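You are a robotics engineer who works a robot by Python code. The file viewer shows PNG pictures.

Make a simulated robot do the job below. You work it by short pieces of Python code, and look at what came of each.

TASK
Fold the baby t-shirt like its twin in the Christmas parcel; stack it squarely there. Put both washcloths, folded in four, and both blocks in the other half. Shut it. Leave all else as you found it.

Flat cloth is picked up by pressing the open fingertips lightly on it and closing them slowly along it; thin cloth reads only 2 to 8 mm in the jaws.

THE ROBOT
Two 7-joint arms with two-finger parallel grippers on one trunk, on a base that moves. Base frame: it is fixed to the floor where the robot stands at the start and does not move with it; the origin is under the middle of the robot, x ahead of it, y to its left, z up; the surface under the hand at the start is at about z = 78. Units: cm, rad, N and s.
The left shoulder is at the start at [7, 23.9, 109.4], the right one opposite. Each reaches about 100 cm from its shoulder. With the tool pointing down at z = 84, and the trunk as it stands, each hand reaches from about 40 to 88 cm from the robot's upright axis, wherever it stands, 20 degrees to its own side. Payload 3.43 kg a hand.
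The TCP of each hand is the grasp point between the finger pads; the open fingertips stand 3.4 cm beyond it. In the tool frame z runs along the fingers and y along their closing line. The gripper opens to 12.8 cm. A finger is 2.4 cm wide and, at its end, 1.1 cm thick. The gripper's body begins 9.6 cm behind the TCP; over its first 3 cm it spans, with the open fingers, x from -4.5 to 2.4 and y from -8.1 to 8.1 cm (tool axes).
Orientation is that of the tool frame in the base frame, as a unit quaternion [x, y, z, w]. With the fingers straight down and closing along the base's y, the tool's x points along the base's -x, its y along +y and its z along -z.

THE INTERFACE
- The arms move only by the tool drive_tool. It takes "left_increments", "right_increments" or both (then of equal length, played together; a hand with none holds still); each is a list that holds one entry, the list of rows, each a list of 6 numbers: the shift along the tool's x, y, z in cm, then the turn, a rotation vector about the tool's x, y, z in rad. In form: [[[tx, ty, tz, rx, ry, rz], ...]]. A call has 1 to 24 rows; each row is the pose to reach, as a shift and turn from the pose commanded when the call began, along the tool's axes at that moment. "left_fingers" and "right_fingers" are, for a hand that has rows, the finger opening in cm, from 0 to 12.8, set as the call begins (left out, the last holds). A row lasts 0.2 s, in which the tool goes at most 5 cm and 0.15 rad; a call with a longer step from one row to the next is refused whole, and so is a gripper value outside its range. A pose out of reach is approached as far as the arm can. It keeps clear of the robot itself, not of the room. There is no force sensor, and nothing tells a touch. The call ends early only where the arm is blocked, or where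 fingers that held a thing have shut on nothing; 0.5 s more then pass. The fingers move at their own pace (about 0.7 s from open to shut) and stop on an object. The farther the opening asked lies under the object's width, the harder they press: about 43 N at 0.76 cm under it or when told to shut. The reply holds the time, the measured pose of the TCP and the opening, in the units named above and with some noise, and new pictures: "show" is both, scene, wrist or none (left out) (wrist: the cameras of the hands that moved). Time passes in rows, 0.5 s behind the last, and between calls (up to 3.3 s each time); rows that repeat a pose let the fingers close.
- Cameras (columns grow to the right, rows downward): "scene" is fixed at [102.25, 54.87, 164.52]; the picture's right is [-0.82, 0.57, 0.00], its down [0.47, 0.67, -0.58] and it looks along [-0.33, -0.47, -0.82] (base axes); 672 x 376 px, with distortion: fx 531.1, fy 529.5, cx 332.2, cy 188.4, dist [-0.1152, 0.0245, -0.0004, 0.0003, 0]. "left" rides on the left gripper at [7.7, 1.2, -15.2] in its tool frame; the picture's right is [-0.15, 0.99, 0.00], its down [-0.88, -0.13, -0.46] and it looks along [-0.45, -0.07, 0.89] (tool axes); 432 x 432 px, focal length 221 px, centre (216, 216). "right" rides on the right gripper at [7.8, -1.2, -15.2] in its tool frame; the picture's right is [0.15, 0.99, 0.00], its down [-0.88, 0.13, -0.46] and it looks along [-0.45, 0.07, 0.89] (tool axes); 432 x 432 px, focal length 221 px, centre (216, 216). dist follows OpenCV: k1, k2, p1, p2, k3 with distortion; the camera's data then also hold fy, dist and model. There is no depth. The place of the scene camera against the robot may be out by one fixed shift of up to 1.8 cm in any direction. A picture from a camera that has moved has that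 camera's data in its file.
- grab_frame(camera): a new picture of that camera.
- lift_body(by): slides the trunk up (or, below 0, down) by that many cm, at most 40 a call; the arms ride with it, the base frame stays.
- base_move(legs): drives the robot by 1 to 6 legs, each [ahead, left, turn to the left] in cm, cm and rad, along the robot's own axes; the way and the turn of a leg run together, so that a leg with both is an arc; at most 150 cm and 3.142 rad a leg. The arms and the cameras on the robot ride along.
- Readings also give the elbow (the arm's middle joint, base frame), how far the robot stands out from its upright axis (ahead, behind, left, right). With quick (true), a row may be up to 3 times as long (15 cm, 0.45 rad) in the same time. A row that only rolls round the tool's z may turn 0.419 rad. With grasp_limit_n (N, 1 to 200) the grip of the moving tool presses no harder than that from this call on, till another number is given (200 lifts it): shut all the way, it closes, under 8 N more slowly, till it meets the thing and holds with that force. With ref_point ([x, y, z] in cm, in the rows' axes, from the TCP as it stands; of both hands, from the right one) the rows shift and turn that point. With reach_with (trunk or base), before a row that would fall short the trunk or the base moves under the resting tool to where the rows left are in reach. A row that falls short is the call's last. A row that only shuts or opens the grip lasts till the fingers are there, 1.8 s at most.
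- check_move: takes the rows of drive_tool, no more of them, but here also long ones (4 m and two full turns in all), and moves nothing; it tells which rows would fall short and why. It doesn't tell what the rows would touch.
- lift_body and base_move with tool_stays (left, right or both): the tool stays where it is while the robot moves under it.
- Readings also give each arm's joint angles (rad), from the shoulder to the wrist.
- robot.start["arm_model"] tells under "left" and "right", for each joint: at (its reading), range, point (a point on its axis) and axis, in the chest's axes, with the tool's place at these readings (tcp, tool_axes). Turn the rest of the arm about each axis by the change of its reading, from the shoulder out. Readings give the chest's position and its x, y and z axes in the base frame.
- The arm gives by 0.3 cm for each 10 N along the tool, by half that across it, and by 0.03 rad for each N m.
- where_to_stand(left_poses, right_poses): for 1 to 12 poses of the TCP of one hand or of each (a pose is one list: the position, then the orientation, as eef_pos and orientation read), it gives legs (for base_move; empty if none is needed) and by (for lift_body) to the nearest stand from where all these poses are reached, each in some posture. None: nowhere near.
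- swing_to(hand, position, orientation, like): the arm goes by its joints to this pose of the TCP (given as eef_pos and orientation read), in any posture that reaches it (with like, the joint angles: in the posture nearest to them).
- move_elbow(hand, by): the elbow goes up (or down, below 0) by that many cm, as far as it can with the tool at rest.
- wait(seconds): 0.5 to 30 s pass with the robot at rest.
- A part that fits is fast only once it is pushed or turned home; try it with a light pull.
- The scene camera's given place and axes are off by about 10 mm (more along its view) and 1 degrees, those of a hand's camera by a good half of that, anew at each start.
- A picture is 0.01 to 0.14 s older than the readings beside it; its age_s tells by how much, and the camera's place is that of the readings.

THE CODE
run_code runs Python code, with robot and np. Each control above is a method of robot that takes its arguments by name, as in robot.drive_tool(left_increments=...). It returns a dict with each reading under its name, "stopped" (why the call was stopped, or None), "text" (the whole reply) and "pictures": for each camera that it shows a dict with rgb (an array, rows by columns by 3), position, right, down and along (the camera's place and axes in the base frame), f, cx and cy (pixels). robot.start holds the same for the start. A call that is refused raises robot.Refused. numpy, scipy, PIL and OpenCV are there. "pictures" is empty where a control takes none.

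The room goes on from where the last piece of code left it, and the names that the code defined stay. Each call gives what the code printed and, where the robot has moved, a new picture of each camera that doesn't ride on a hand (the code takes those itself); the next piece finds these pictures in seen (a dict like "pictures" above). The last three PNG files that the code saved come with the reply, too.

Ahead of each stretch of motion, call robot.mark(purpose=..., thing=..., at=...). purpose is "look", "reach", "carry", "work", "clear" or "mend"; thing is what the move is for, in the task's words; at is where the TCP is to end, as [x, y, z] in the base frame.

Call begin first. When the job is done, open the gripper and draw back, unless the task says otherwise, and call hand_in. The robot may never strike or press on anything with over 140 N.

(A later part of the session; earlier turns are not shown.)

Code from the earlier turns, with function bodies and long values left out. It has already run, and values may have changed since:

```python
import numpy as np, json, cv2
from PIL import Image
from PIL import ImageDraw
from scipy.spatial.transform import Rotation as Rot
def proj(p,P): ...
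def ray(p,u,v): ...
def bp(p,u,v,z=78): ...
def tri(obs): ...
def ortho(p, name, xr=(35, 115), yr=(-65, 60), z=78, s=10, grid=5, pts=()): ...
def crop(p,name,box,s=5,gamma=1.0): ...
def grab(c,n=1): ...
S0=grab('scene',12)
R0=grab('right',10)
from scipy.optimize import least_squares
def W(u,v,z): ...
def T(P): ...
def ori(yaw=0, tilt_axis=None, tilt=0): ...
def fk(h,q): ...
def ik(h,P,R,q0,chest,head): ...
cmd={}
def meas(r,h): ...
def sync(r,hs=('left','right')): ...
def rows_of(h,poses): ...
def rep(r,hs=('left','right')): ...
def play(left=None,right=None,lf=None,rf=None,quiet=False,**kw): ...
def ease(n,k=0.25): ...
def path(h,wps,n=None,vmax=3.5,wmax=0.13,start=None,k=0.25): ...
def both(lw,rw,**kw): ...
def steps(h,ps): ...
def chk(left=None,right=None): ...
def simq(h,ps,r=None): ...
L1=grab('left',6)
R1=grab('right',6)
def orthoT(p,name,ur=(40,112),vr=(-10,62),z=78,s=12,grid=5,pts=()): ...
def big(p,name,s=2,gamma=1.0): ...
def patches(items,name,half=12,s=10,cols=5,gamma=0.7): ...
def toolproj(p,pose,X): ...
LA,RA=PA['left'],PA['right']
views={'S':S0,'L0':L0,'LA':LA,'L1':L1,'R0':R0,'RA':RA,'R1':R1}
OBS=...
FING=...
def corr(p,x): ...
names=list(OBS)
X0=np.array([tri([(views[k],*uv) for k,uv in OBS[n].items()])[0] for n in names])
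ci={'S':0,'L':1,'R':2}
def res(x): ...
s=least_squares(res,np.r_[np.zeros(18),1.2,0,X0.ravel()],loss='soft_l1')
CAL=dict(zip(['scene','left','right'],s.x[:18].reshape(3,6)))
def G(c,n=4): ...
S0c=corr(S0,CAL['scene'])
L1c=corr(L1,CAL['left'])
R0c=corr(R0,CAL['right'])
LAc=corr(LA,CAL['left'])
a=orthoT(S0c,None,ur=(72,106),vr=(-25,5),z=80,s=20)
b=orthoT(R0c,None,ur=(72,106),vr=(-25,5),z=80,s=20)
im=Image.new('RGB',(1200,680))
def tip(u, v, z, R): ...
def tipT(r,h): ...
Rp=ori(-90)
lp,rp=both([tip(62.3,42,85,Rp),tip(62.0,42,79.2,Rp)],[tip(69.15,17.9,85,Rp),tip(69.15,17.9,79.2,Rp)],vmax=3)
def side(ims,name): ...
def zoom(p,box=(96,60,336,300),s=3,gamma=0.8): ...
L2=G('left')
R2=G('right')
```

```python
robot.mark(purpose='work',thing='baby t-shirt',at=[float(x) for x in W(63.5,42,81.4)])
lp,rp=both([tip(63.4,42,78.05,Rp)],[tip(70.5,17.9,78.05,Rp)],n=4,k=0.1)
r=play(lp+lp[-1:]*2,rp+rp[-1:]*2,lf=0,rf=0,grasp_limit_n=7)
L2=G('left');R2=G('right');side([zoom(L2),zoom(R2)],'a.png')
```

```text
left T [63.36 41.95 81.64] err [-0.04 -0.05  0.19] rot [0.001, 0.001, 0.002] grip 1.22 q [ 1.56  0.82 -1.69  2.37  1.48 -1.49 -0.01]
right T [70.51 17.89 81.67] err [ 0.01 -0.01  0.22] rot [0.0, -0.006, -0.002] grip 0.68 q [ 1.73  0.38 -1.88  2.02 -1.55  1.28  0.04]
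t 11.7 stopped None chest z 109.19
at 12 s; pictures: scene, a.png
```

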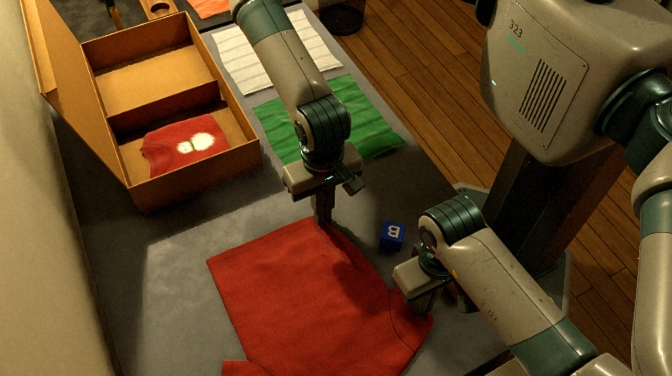

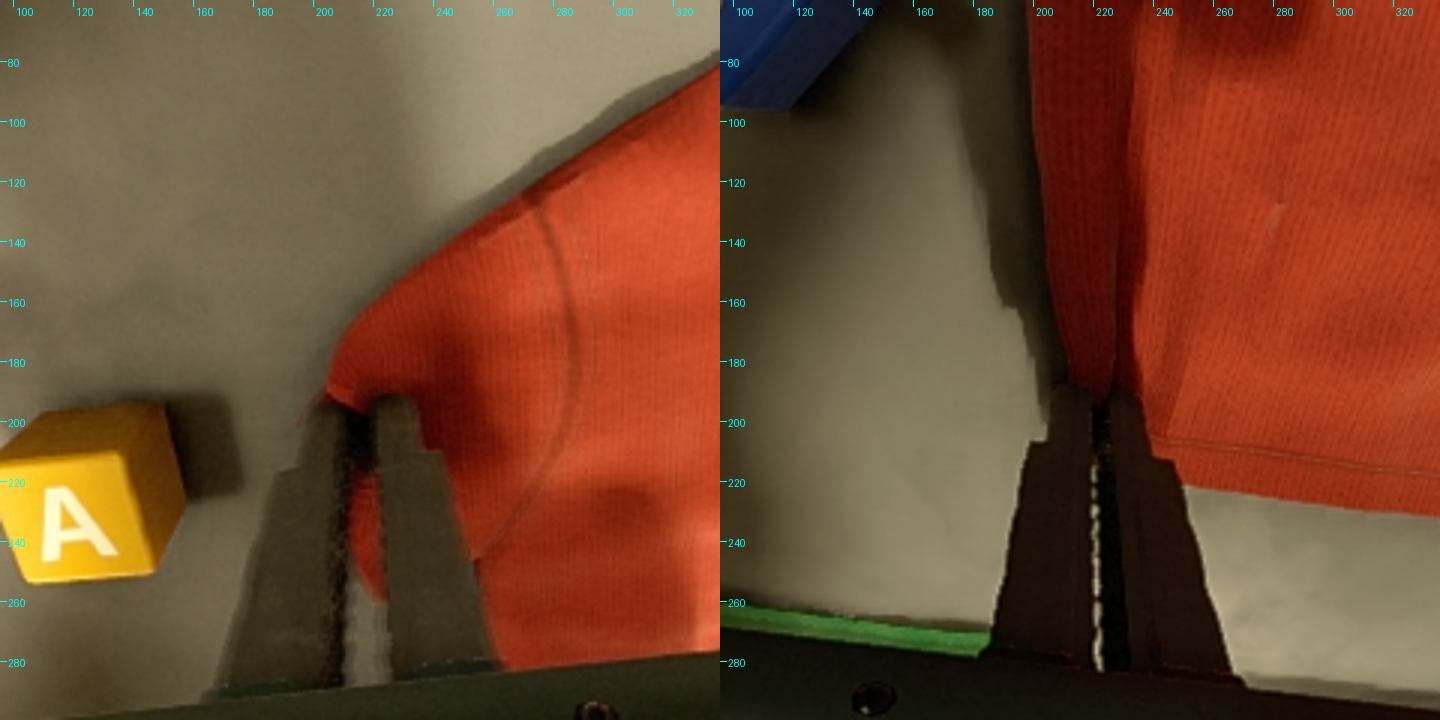

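```python
def arc(u0,u1,v0,v1,h,z1,tilt,n,yaw=-90,z0=78.05,k=0.2,bias=0.0):
    out=[]
    for s in ease(n,k):
        a=np.pi*s
        f=0.55*(1-np.cos(a))/2+0.45*s
        f=f+bias*np.sin(a)
        z=z0+(z1-z0)*s+h*np.sin(a)**0.9 if s<1 else z1
        out.append(tip(u0+(u1-u0)*f,v0+(v1-v0)*f,z,ori(yaw,[0,1,0],tilt*s)))
    return out
n=14
lp=[cmd['left']]*2+arc(63.4,82.0,42,42,6.3,80.0,35,n)
rp=[cmd['right']]*2+arc(70.5,75.2,17.9,17.9,3.0,79.9,35,n,bias=0.15)
chk(lp,rp)
robot.mark(purpose='work',thing='baby t-shirt',at=[float(x) for x in lp[-1][0]])
r=play(lp,rp,lf=0,rf=0,grasp_limit_n=25)
L2=G('left');R2=G('right');side([zoom(L2,(0,0,432,330),2),zoom(R2,(0,0,432,330),2)],'a.png')
S2=G('scene'); orthoT(S2,'b.png',ur=(52,105),vr=(5,58),z=78.5,s=16)
```

```text
left (16, np.float64(2.3680853423489787), 0.054541539124822846)
right (16, np.float64(1.0961994398573396), 0.054541539124822846)
every row is in reach
left T [83.9  41.98 82.86] err [-0.05 -0.02  0.07] rot [0.003, -0.001, 0.001] grip 0.36 q [ 1.55  0.39 -1.75  1.05  2.02 -1.89 -0.89]
right T [77.11 17.87 82.79] err [-0.04 -0.03  0.1 ] rot [0.0, -0.006, -0.001] grip 0.39 q [ 1.59  0.24 -1.8   1.27 -0.98  1.69 -0.57]
t 16.1 stopped None chest z 109.19
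at 16 s; pictures: scene, a.png, b.png
```

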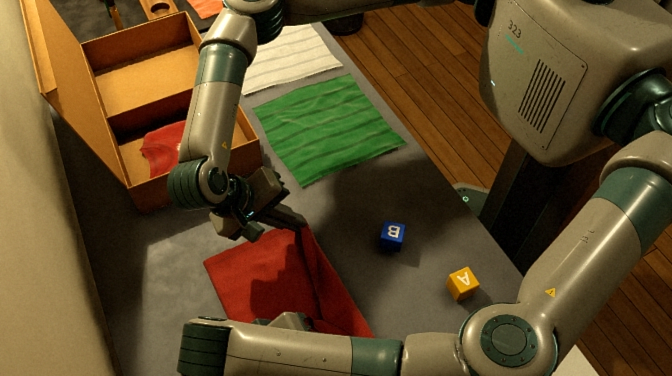

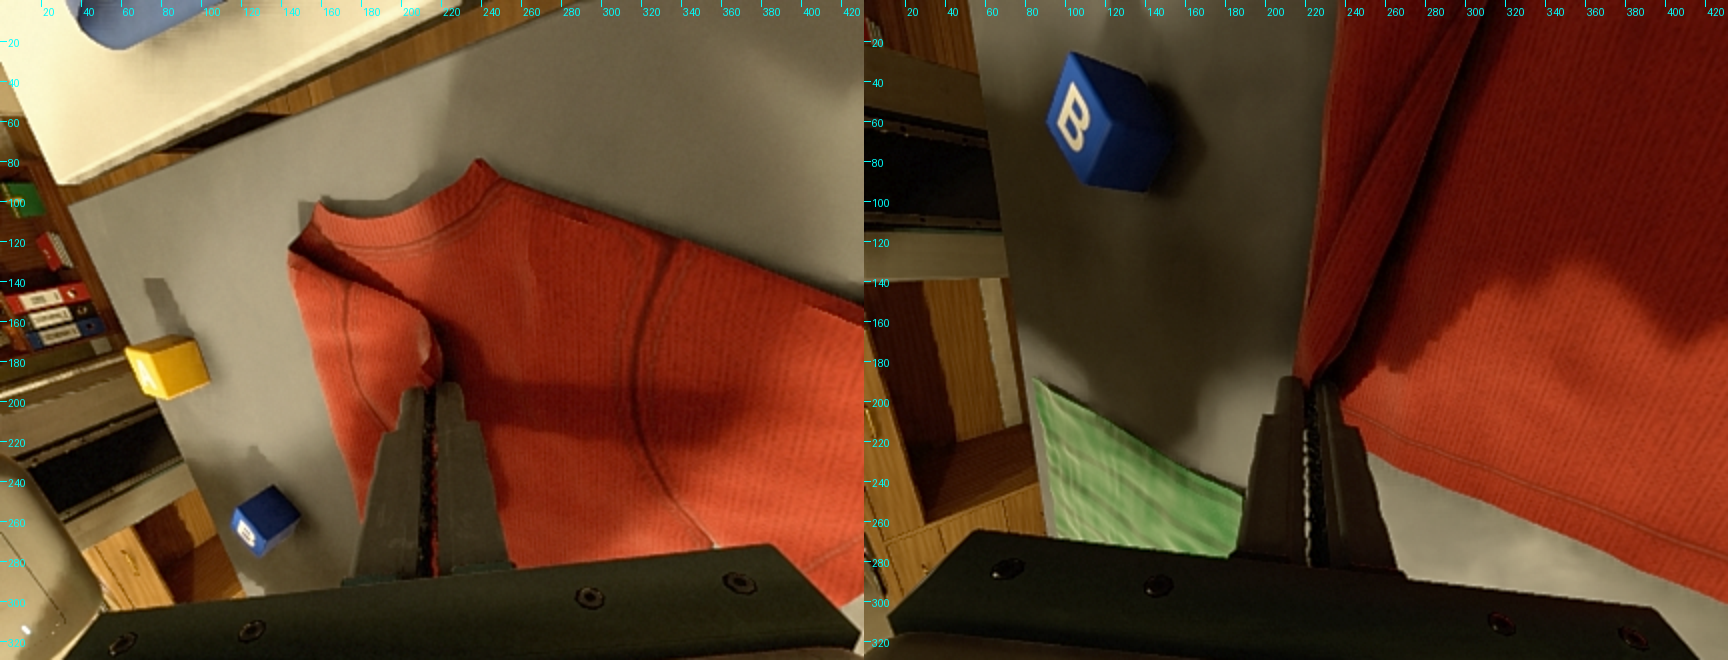

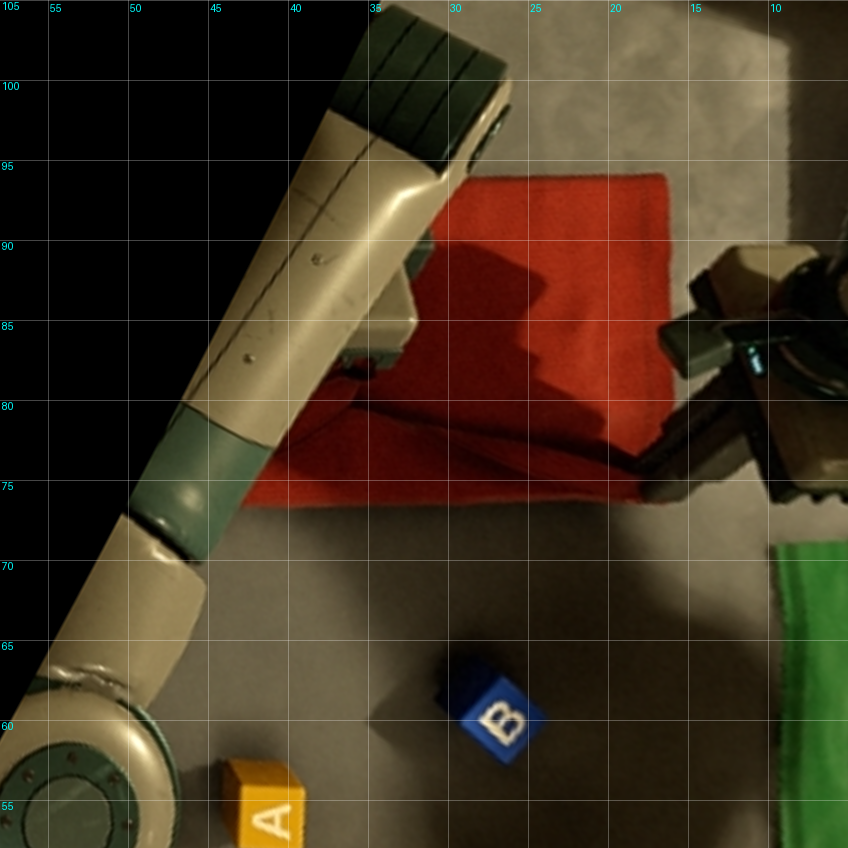

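```python
for z in (78.6,79.1):
    print(z,'L',[T(bp(L2,*q,z))[:2] for q in [(143.5,131),(156,180),(179,258),(158,100),(238.5,78.5)]])
    print(z,'R',[T(bp(R2,*q,z))[:2] for q in [(236,2),(226,100),(215,180)]])
side([orthoT(L2,None,ur=(65,105),vr=(20,58),z=78.6,s=18),orthoT(R2,None,ur=(65,105),vr=(10,45),z=78.6,s=18)],'a.png')
```

```text
78.6 L [array([72.25, 48.79]), array([72.09, 43.15]), array([72.46, 31.37]), array([75.67, 51.41]), array([84.59, 51.69])]
78.6 R [array([72.93, 32.59]), array([73.31, 26.21]), array([73.4 , 19.06])]
79.1 L [array([72.91, 48.83]), array([72.75, 43.36]), array([73.11, 31.95]), array([76.23, 51.37]), array([84.87, 51.64])]
79.1 R [array([73.26, 32.4 ]), array([73.63, 26.2 ]), array([73.72, 19.25])]
at 16 s; pictures: a.png
```

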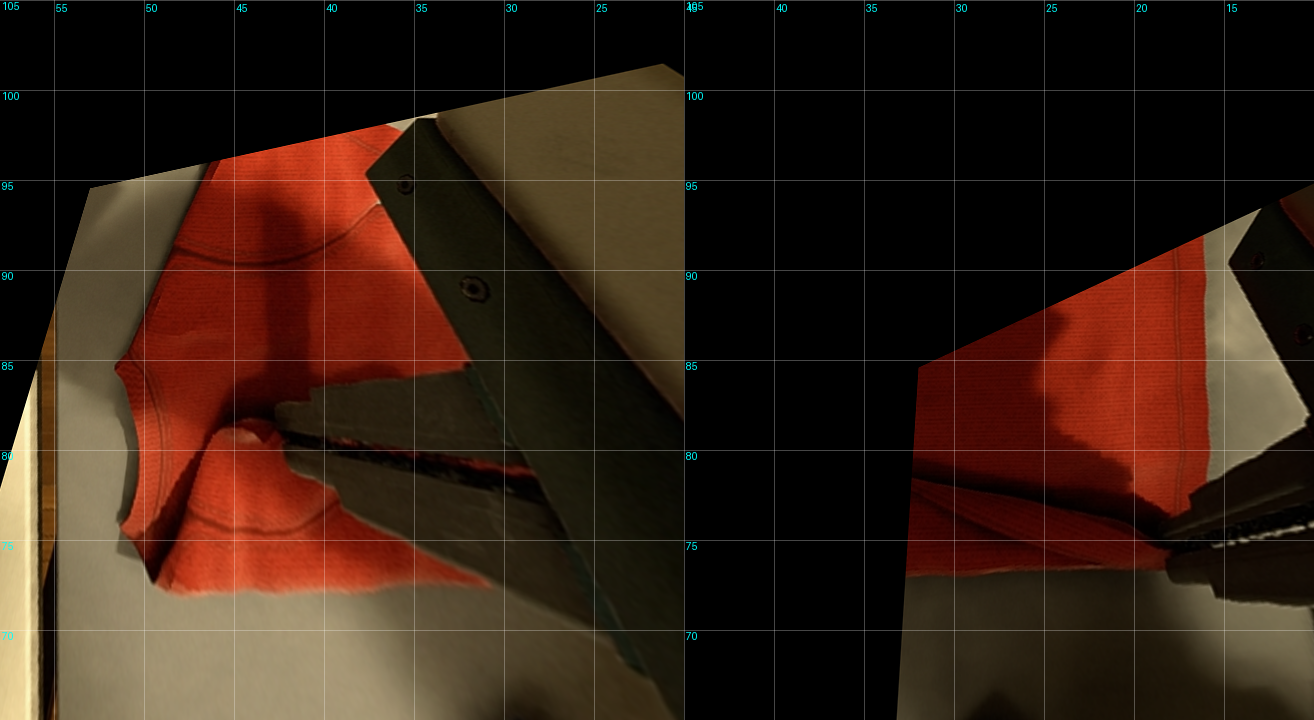

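```python
R35=ori(-90,[0,1,0],35);R30=ori(-90,[0,1,0],30)
robot.mark(purpose='clear',thing='baby t-shirt',at=[float(x) for x in W(98,42,92)])
lp,rp=both([tip(85.5,42,81.5,R35),tip(91,42,86,ori(-90,[0,1,0],20)),tip(97.5,42,88,Rp)],[tip(78.5,17.9,81.4,R35),tip(84,17.9,86,ori(-90,[0,1,0],20)),tip(91,17.9,88,Rp)],vmax=2.6,k=0.3)
lp=[cmd['left']]*2+lp;rp=[cmd['right']]*2+rp
chk(lp,rp)
r=play(lp,rp,lf=3.6,rf=3.2)
def look(ur=(62,108),vr=(8,58),z=78.7,s=14,hs=('left','right'),box=(0,0,432,330)):
    global Lc,Rc,Sc
    Lc=G('left');Rc=G('right');Sc=G('scene')
    cams=[{'left':Lc,'right':Rc}[h] for h in hs]
    side([zoom(c,box,2) for c in cams],'a.png')
    side([orthoT(c,None,ur=ur,vr=vr,z=z,s=s) for c in cams],'b.png')
    orthoT(Sc,'c.png',ur=ur,vr=vr,z=z,s=s)
look()
```

```text
left (12, np.float64(2.653597627726408), 0.12567713670993724)
right (12, np.float64(2.622045084410319), 0.12488799362752806)
every row is in reach
left T [97.39 41.91 91.44] err [-0.11 -0.09  0.04] rot [0.0, -0.003, 0.001] grip 3.56 q [ 1.73  0.39 -1.72  1.06  1.73 -1.56 -0.92]
right T [91.   17.9  91.51] err [-0.    0.    0.11] rot [-0.0, 0.003, -0.002] grip 3.18 q [ 1.8   0.23 -1.81  1.25 -1.31  1.47 -0.59]
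t 19.9 stopped None chest z 109.25
at 20 s; pictures: scene, a.png, b.png, c.png
```

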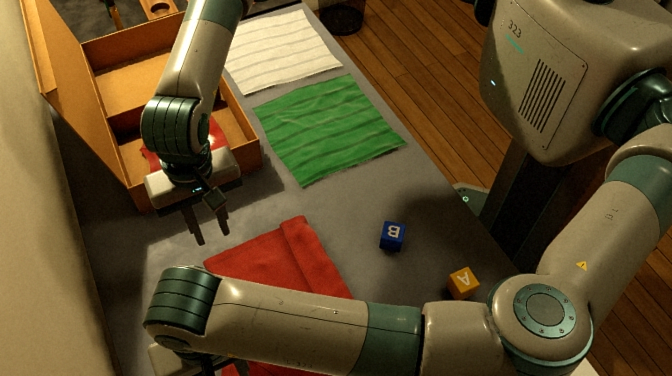

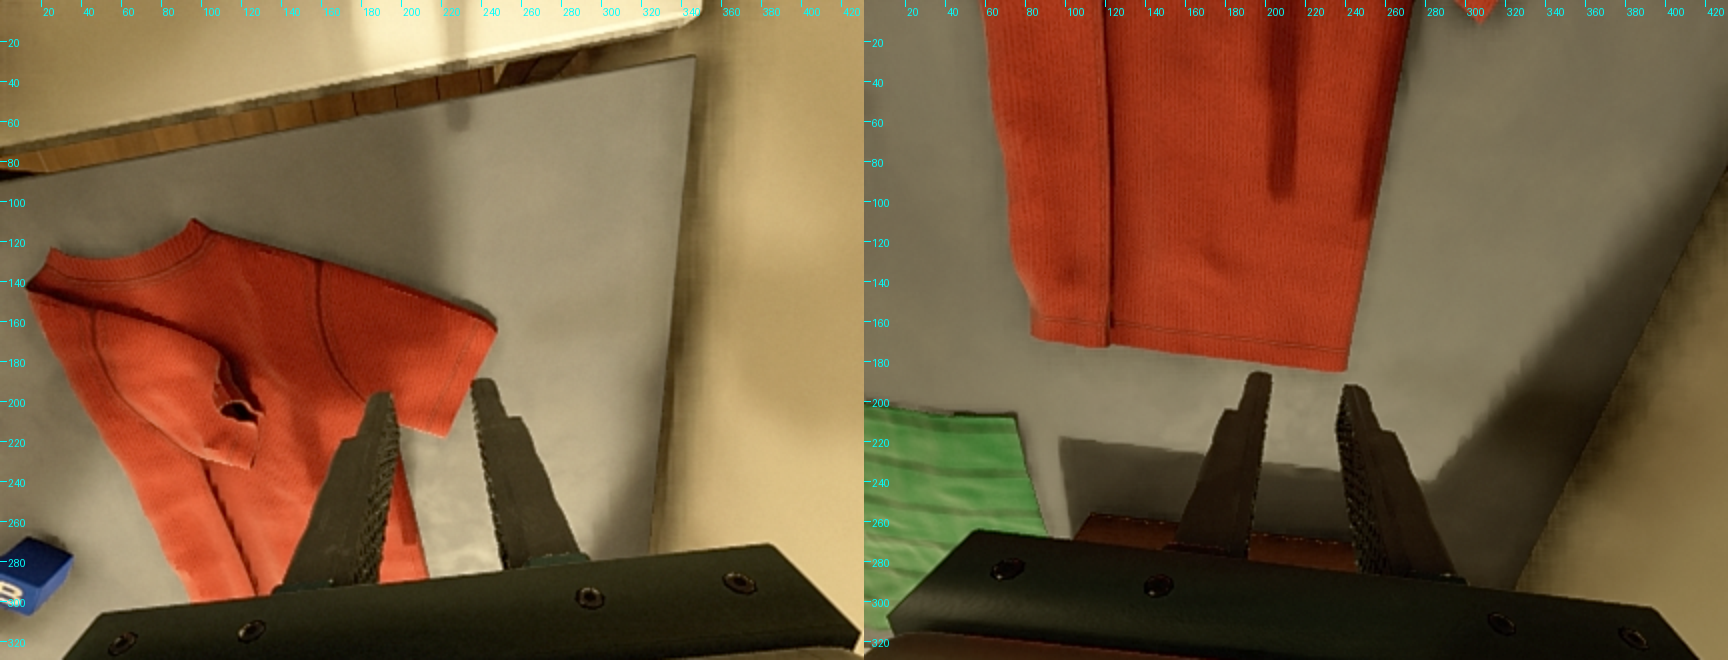

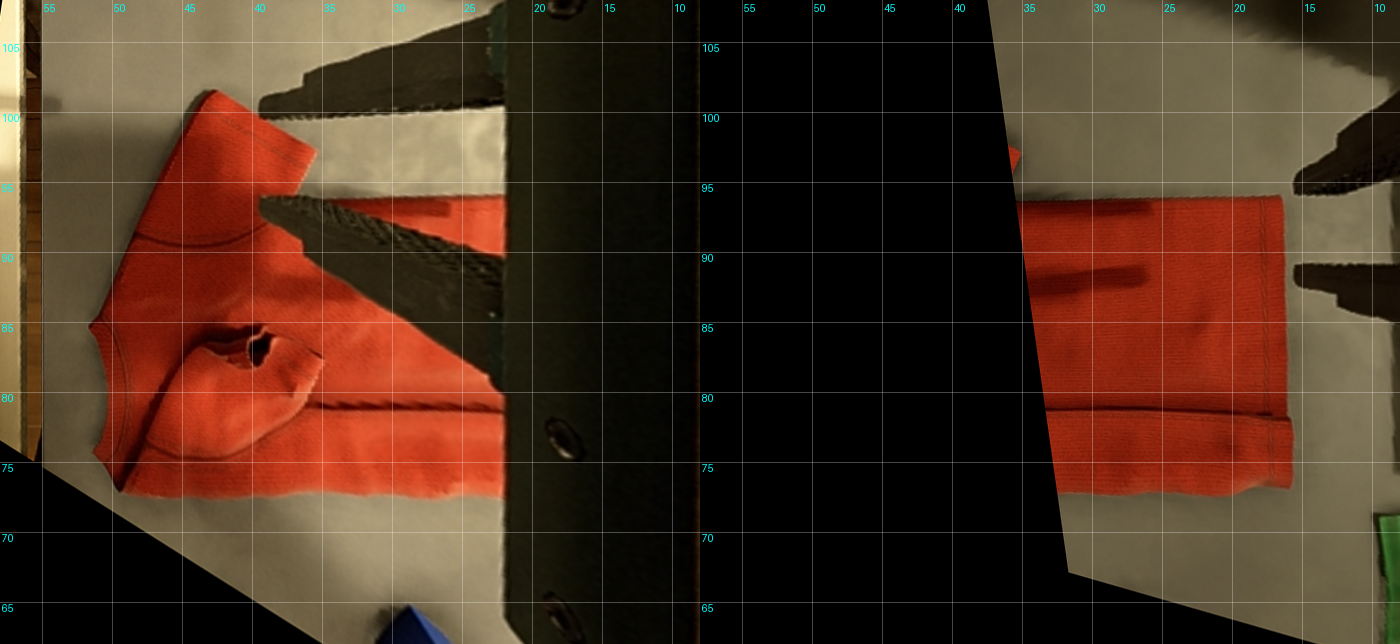

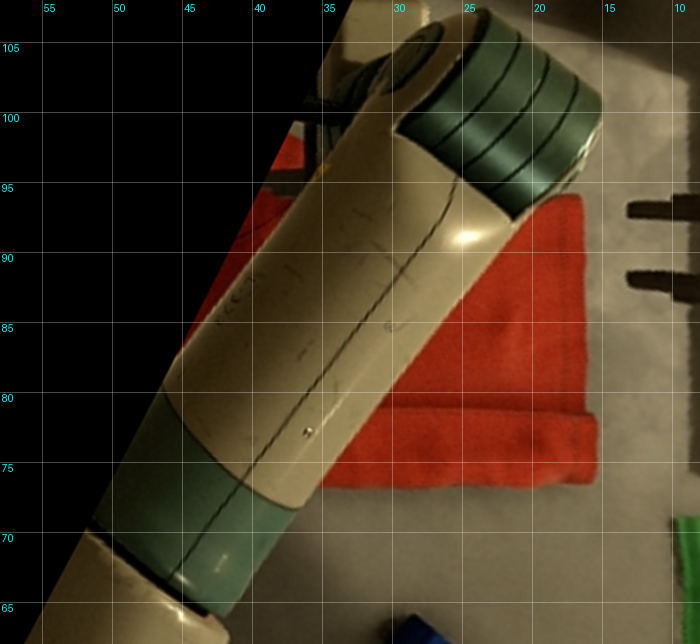

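```python
L3=G('left',10)
zoom(L3,(40,140,160,250),9,0.7).save('a.png')
print([T(bp(L3,*q,z)) for q in [(107,192),(118,199),(131,205),(125,232)] for z in (79,80,81)])
```

```text
[array([82.36, 41.79, 79.  ]), array([82.93, 42.09, 80.  ]), array([83.51, 42.39, 81.  ]), array([83.48, 40.6 , 79.  ]), array([84.02, 40.94, 80.  ]), array([84.55, 41.28, 81.  ]), array([84.97, 39.47, 79.  ]), array([85.45, 39.85, 80.  ]), array([85.93, 40.23, 81.  ]), array([82.69, 35.36, 79.  ]), array([83.26, 35.89, 80.  ]), array([83.82, 36.42, 81.  ])]
at 20 s; pictures: a.png
```

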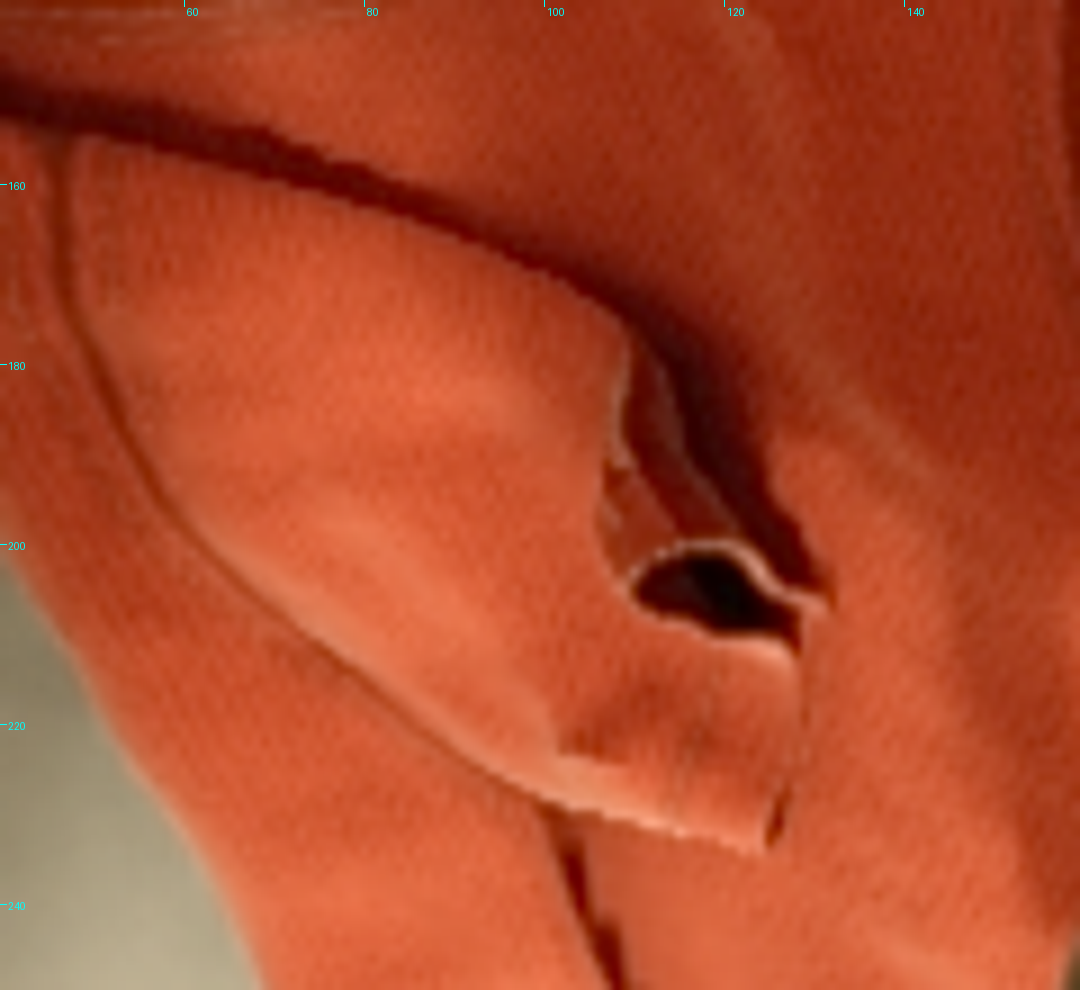

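```python
robot.mark(purpose='mend',thing='baby t-shirt',at=[float(x) for x in W(97,42.6,88)])
p1=path('left',[tip(84,41.7,86.5,Rp),tip(78,41.5,83,Rp),tip(77.5,41.5,80.0,Rp)],vmax=3.5)
p2=path('left',[tip(82,41.7,79.6,Rp),tip(86.5,42,79.5,Rp),tip(92,42.3,83,Rp),tip(98,42.6,85,Rp)],vmax=2.2,start=p1[-1],k=0.2)
print(steps('left',p1+p2))
r=play(p1+p2,lf=3.0)
Lc=G('left',6); side([zoom(Lc,(0,60,300,300),4,0.7),orthoT(Lc,None,ur=(68,108),vr=(28,56),z=78.5,s=20)],'a.png')
```

```text
(22, np.float64(3.822428204701124), 1.9386712806821487e-16)
left T [97.9  42.54 88.42] err [-0.1  -0.06  0.02] rot [-0.0, 0.003, -0.002] grip 2.96 q [ 1.69  0.39 -1.75  1.03  1.73 -1.52 -0.94]
t 24.8 stopped None chest z 109.19
at 25 s; pictures: scene, a.png
```

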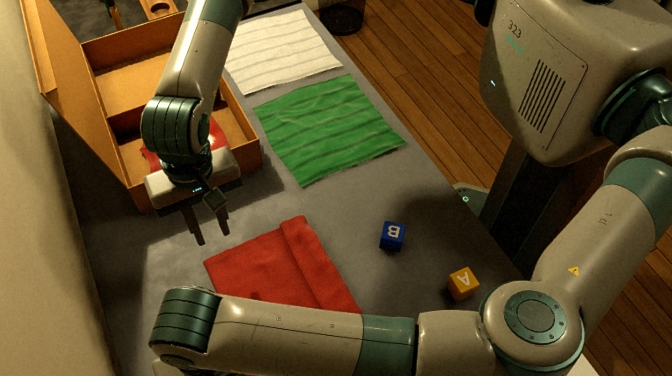

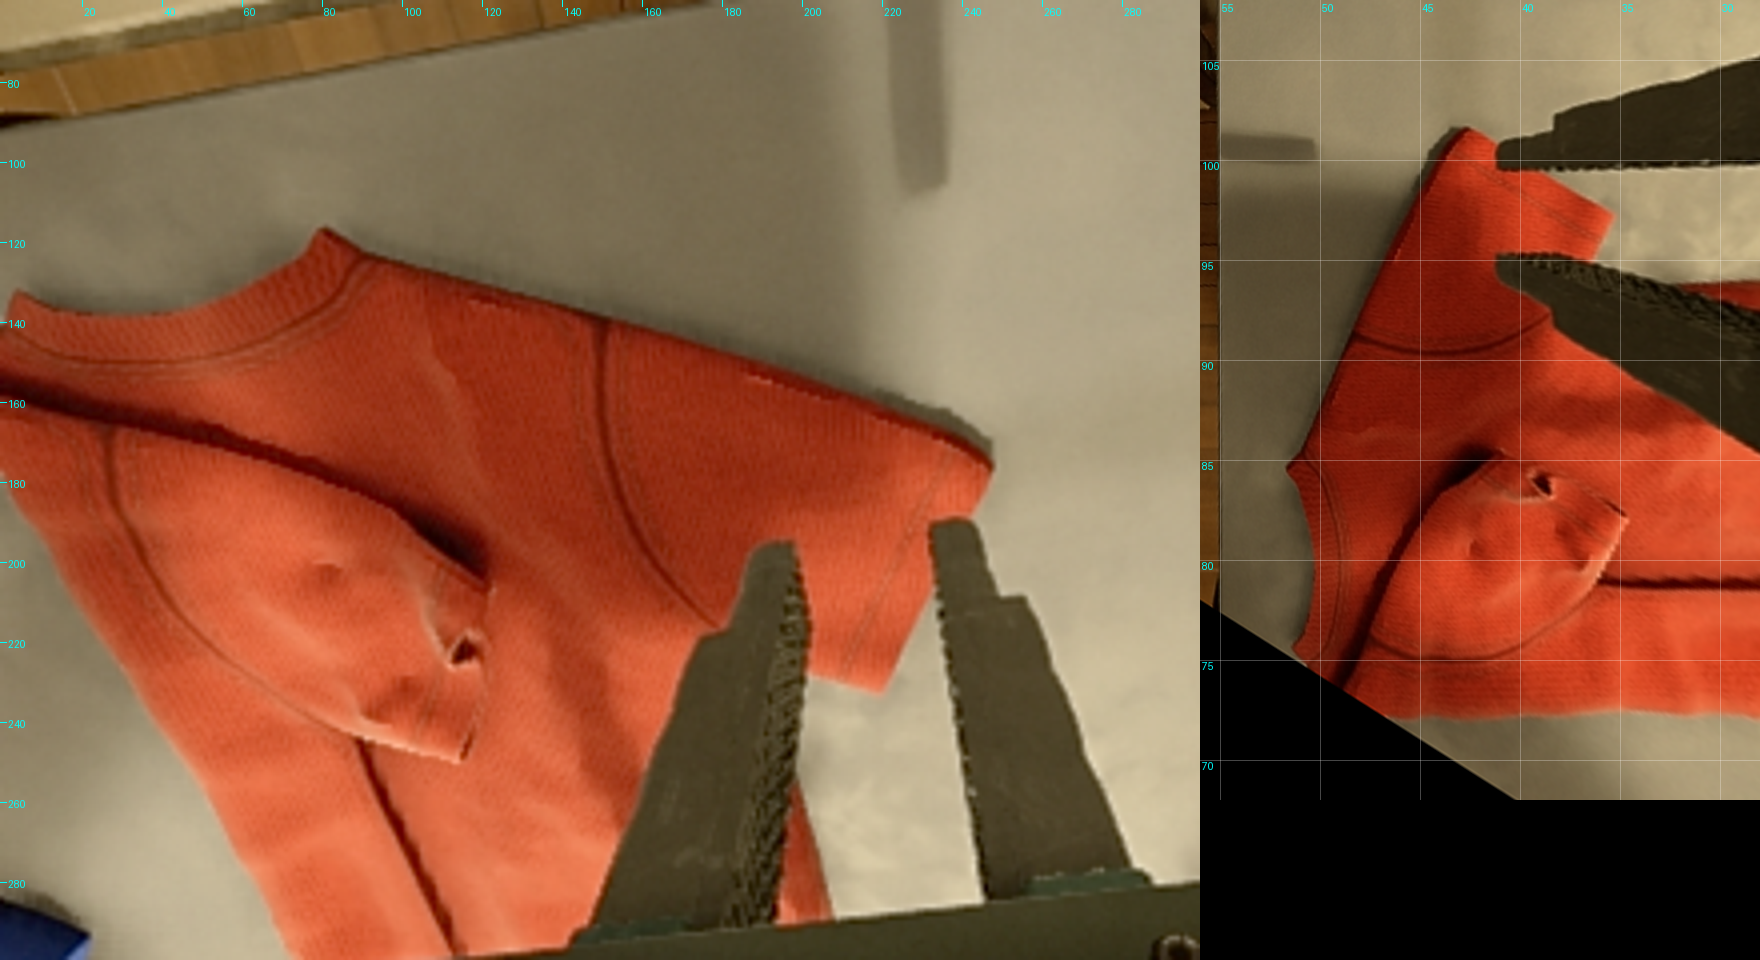

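```python
robot.mark(purpose='reach',thing='baby t-shirt',at=[float(x) for x in W(99.3,42.5,81.4)])
lp,rp=both([tip(99.35,42.5,81,Rp),tip(99.35,42.5,78.03,Rp)],[tip(91.55,18.0,81,Rp),tip(91.55,18.0,78.03,Rp)],vmax=2,k=0.35)
r=play(lp,rp)
La=G('left');Ra=G('right')
robot.mark(purpose='work',thing='baby t-shirt',at=[float(x) for x in W(98.1,42.5,81.4)])
lp,rp=both([tip(98.15,42.5,78.05,Rp)],[tip(90.3,18.0,78.05,Rp)],n=6,k=0.1)
r=play(lp+lp[-1:],rp+rp[-1:],lf=0,rf=0,grasp_limit_n=7)
Lc=G('left');Rc=G('right');side([zoom(La),zoom(Ra)],'a.png');side([zoom(Lc),zoom(Rc)],'b.png')
```

```text
left T [99.24 42.45 81.65] err [-0.11 -0.05  0.22] rot [0.0, 0.0, 0.001] grip 2.96 q [ 1.6   0.35 -1.78  0.94  1.71 -1.42 -0.99]
right T [91.59 18.   81.68] err [ 0.04 -0.    0.25] rot [-0.0, 0.003, -0.002] grip 3.18 q [ 1.66  0.21 -1.86  1.22 -1.39  1.35 -0.59]
t 26.7 stopped None chest z 109.6
left T [98.08 42.51 81.65] err [-0.07  0.01  0.2 ] rot [0.0, 0.0, -0.002] grip 0.0 q [ 1.61  0.38 -1.78  1.01  1.7  -1.42 -0.95]
right T [90.32 18.   81.68] err [0.02 0.   0.23] rot [0.0, -0.003, 0.002] grip 0.35 q [ 1.67  0.23 -1.86  1.29 -1.41  1.33 -0.55]
t 28.5 stopped None chest z 109.57
at 29 s; pictures: scene, a.png, b.png
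```

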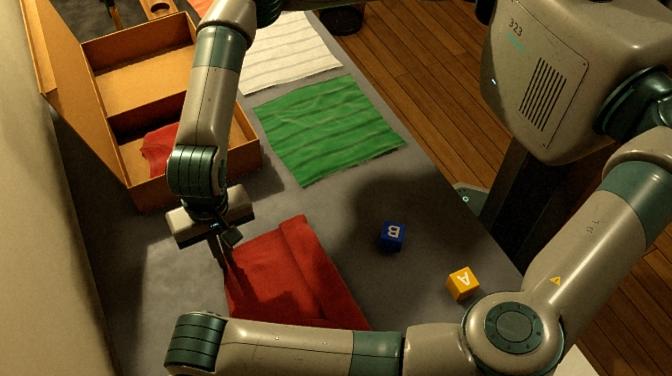

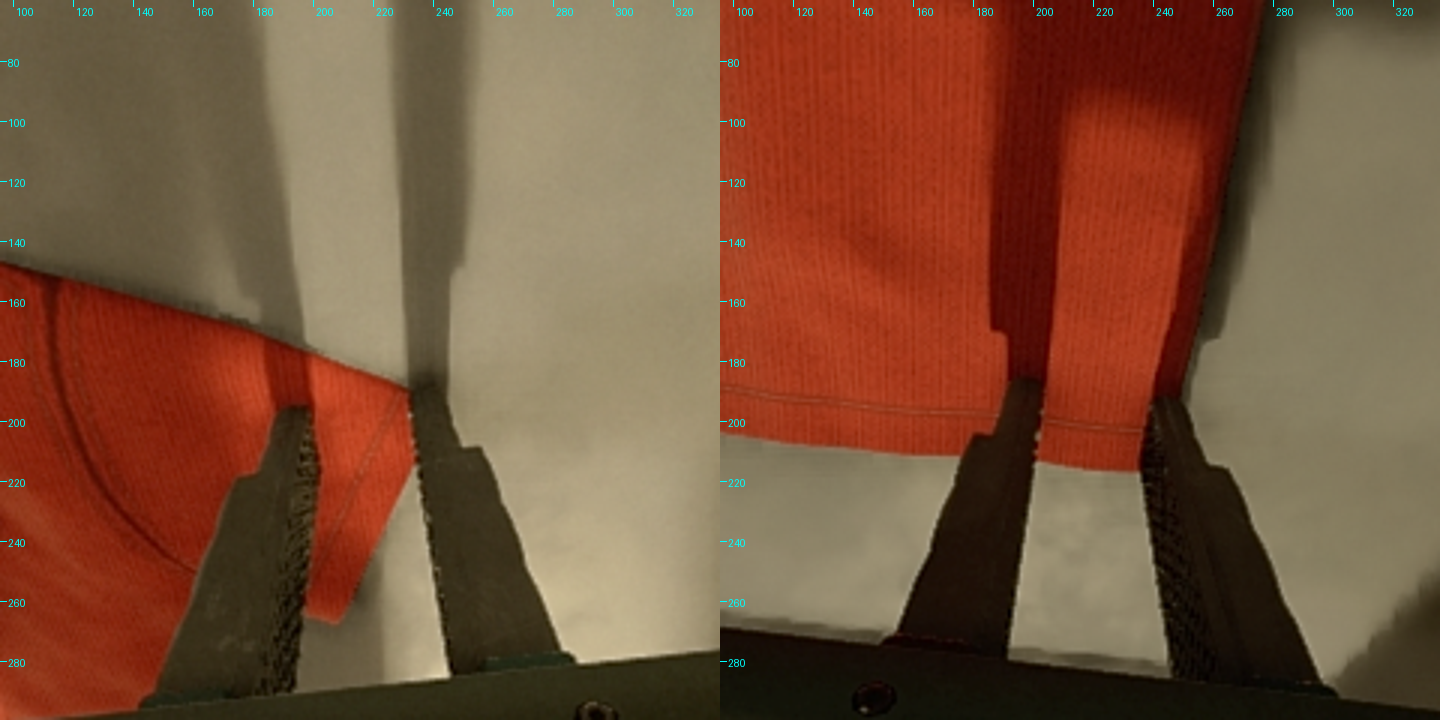

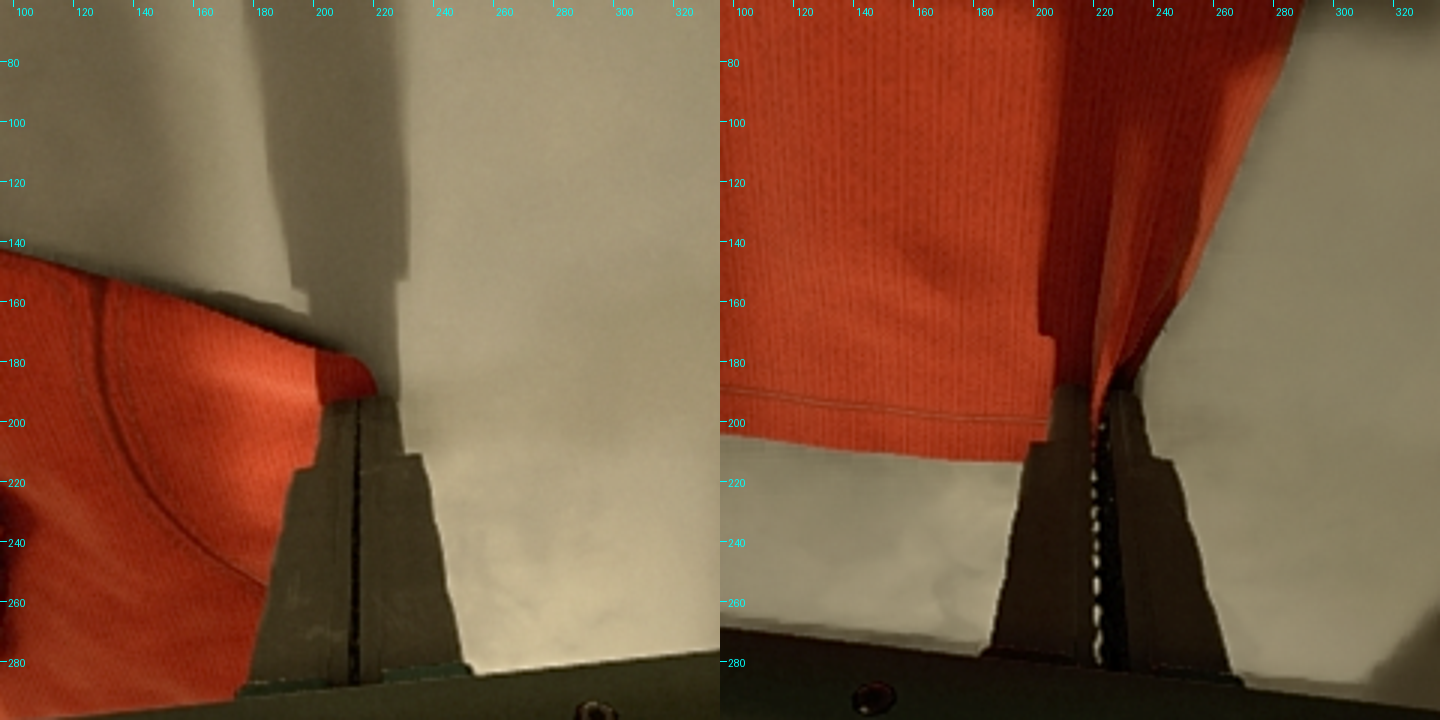

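```python
Lc=G('left',12); side([zoom(Lc,(160,150,260,290),7,0.6),zoom(La,(160,150,260,290),7,0.6)],'a.png')
```

```text
at 29 s; pictures: a.png
```

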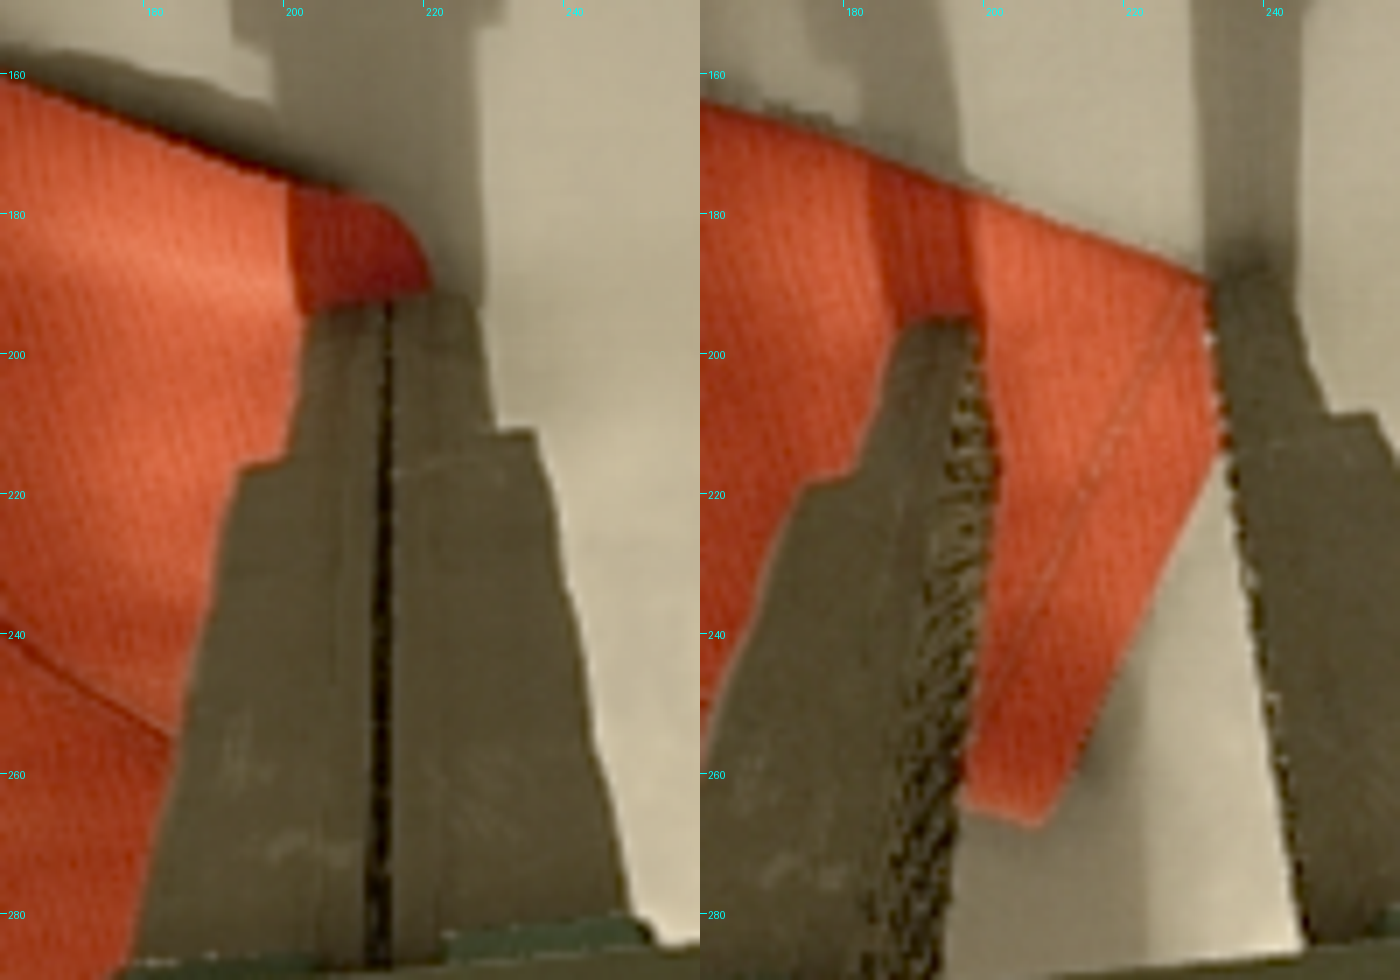

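```python
r=play(path('left',[tip(97.4,42.5,81.0,Rp)],n=3),lf=0,grasp_limit_n=25)
Lc=G('left',8); side([zoom(Lc,(100,110,280,290),5,0.6),orthoT(Lc,None,ur=(80,108),vr=(30,54),z=78.4,s=30)],'a.png')
```

```text
left T [97.31 42.52 84.41] err [-0.09  0.02  0.01] rot [0.0, 0.0, -0.002] grip 0.0 q [ 1.64  0.41 -1.76  1.07  1.71 -1.45 -0.92]
t 29.6 stopped None chest z 109.56
at 30 s; pictures: scene, a.png
```

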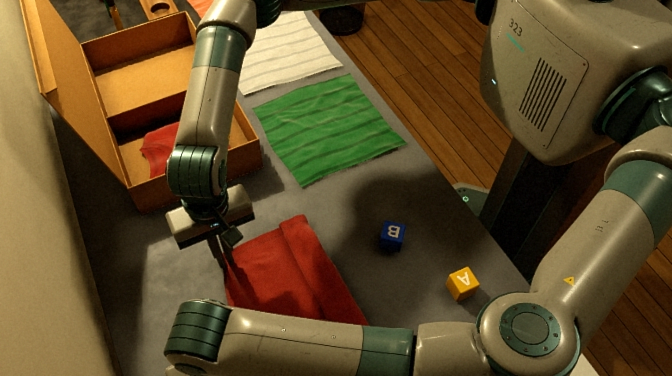

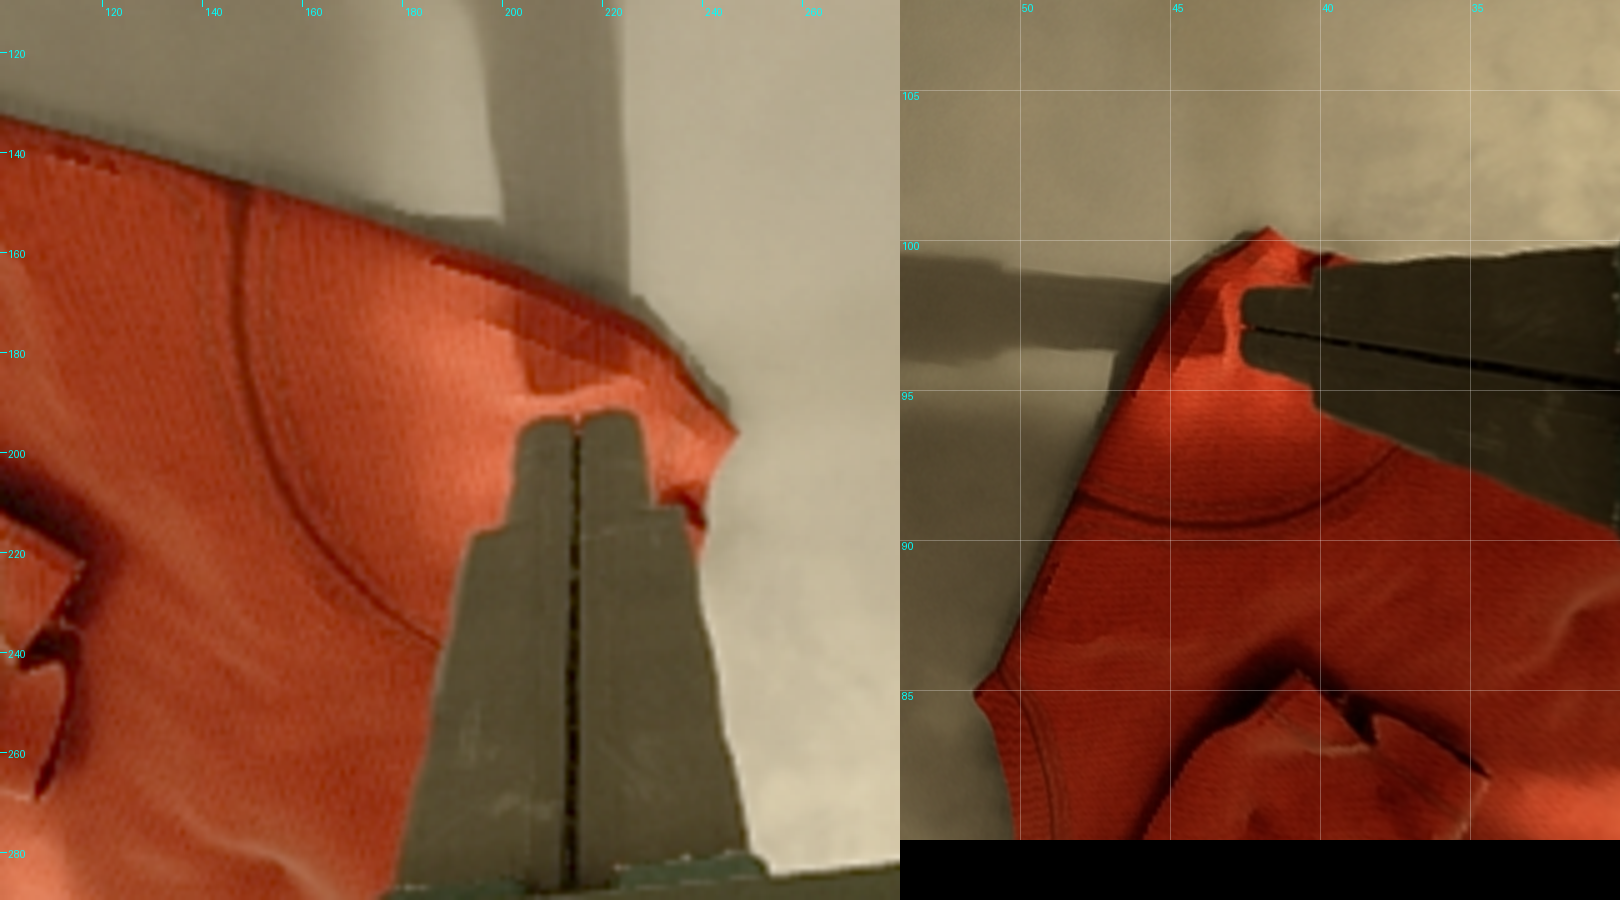

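```python
n=14
LPf=arc(98.15,77.3,42.5,42.5,6.6,80.7,-35,n)
RPf=arc(90.3,85.3,18,18,3.0,79.9,-35,n,bias=0.15)
for a,b in zip(LPf,RPf): print(T(a[0]+3.4*a[1][:,2]),T(b[0]+3.4*b[1][:,2]))
def tp(pose): return T(pose[0]+3.4*pose[1][:,2])
lp,rp=both([LPf[4],LPf[5],LPf[6]],[RPf[2],RPf[4],RPf[6]],n=6)
print(steps('left',lp),steps('right',rp))
robot.mark(purpose='work',thing='baby t-shirt',at=[float(x) for x in LPf[-1][0]])
r=play(lp,rp,lf=0,rf=0,grasp_limit_n=25)
Lc=G('left');Rc=G('right');side([zoom(Lc,(60,60,360,300)),zoom(Rc,(60,60,360,300))],'a.png')
```

```text
[97.99 42.5  78.54] [90.22 18.   78.28]
[97.44 42.5  79.76] [89.98 18.   78.87]
[96.24 42.5  81.54] [89.52 18.   79.73]
[94.51 42.5  83.25] [88.93 18.   80.56]
[92.45 42.5  84.58] [88.3  18.   81.23]
[90.15 42.5  85.51] [87.66 18.   81.7 ]
[87.72 42.5  85.97] [87.05 18.   81.97]
[85.3  42.5  85.98] [86.5  18.   82.03]
[83.   42.5  85.53] [86.03 18.   81.89]
[80.94 42.5  84.66] [85.67 18.   81.55]
[79.21 42.5  83.43] [85.43 18.   81.05]
[78.01 42.5  82.07] [85.32 18.   80.48]
[77.46 42.5  81.1 ] [85.3  18.   80.07]
[77.3 42.5 80.7] [85.3 18.  79.9]
(6, np.float64(2.637435602096384), 0.07834774760156786) (6, np.float64(1.400213995691235), 0.06787391535533503)
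left T [86.57 42.47 89.23] err [-0.13 -0.03  0.01] rot [0.006, -0.003, 0.001] grip 0.0 q [ 1.79  0.69 -1.81  1.86  1.41 -1.31 -0.37]
right T [86.01 17.99 85.28] err [-0.02 -0.01  0.06] rot [0.003, 0.003, -0.002] grip 0.34 q [ 1.82  0.33 -1.94  1.75 -1.71  1.19 -0.11]
t 31.3 stopped None chest z 109.2
at 31 s; pictures: scene, a.png
```

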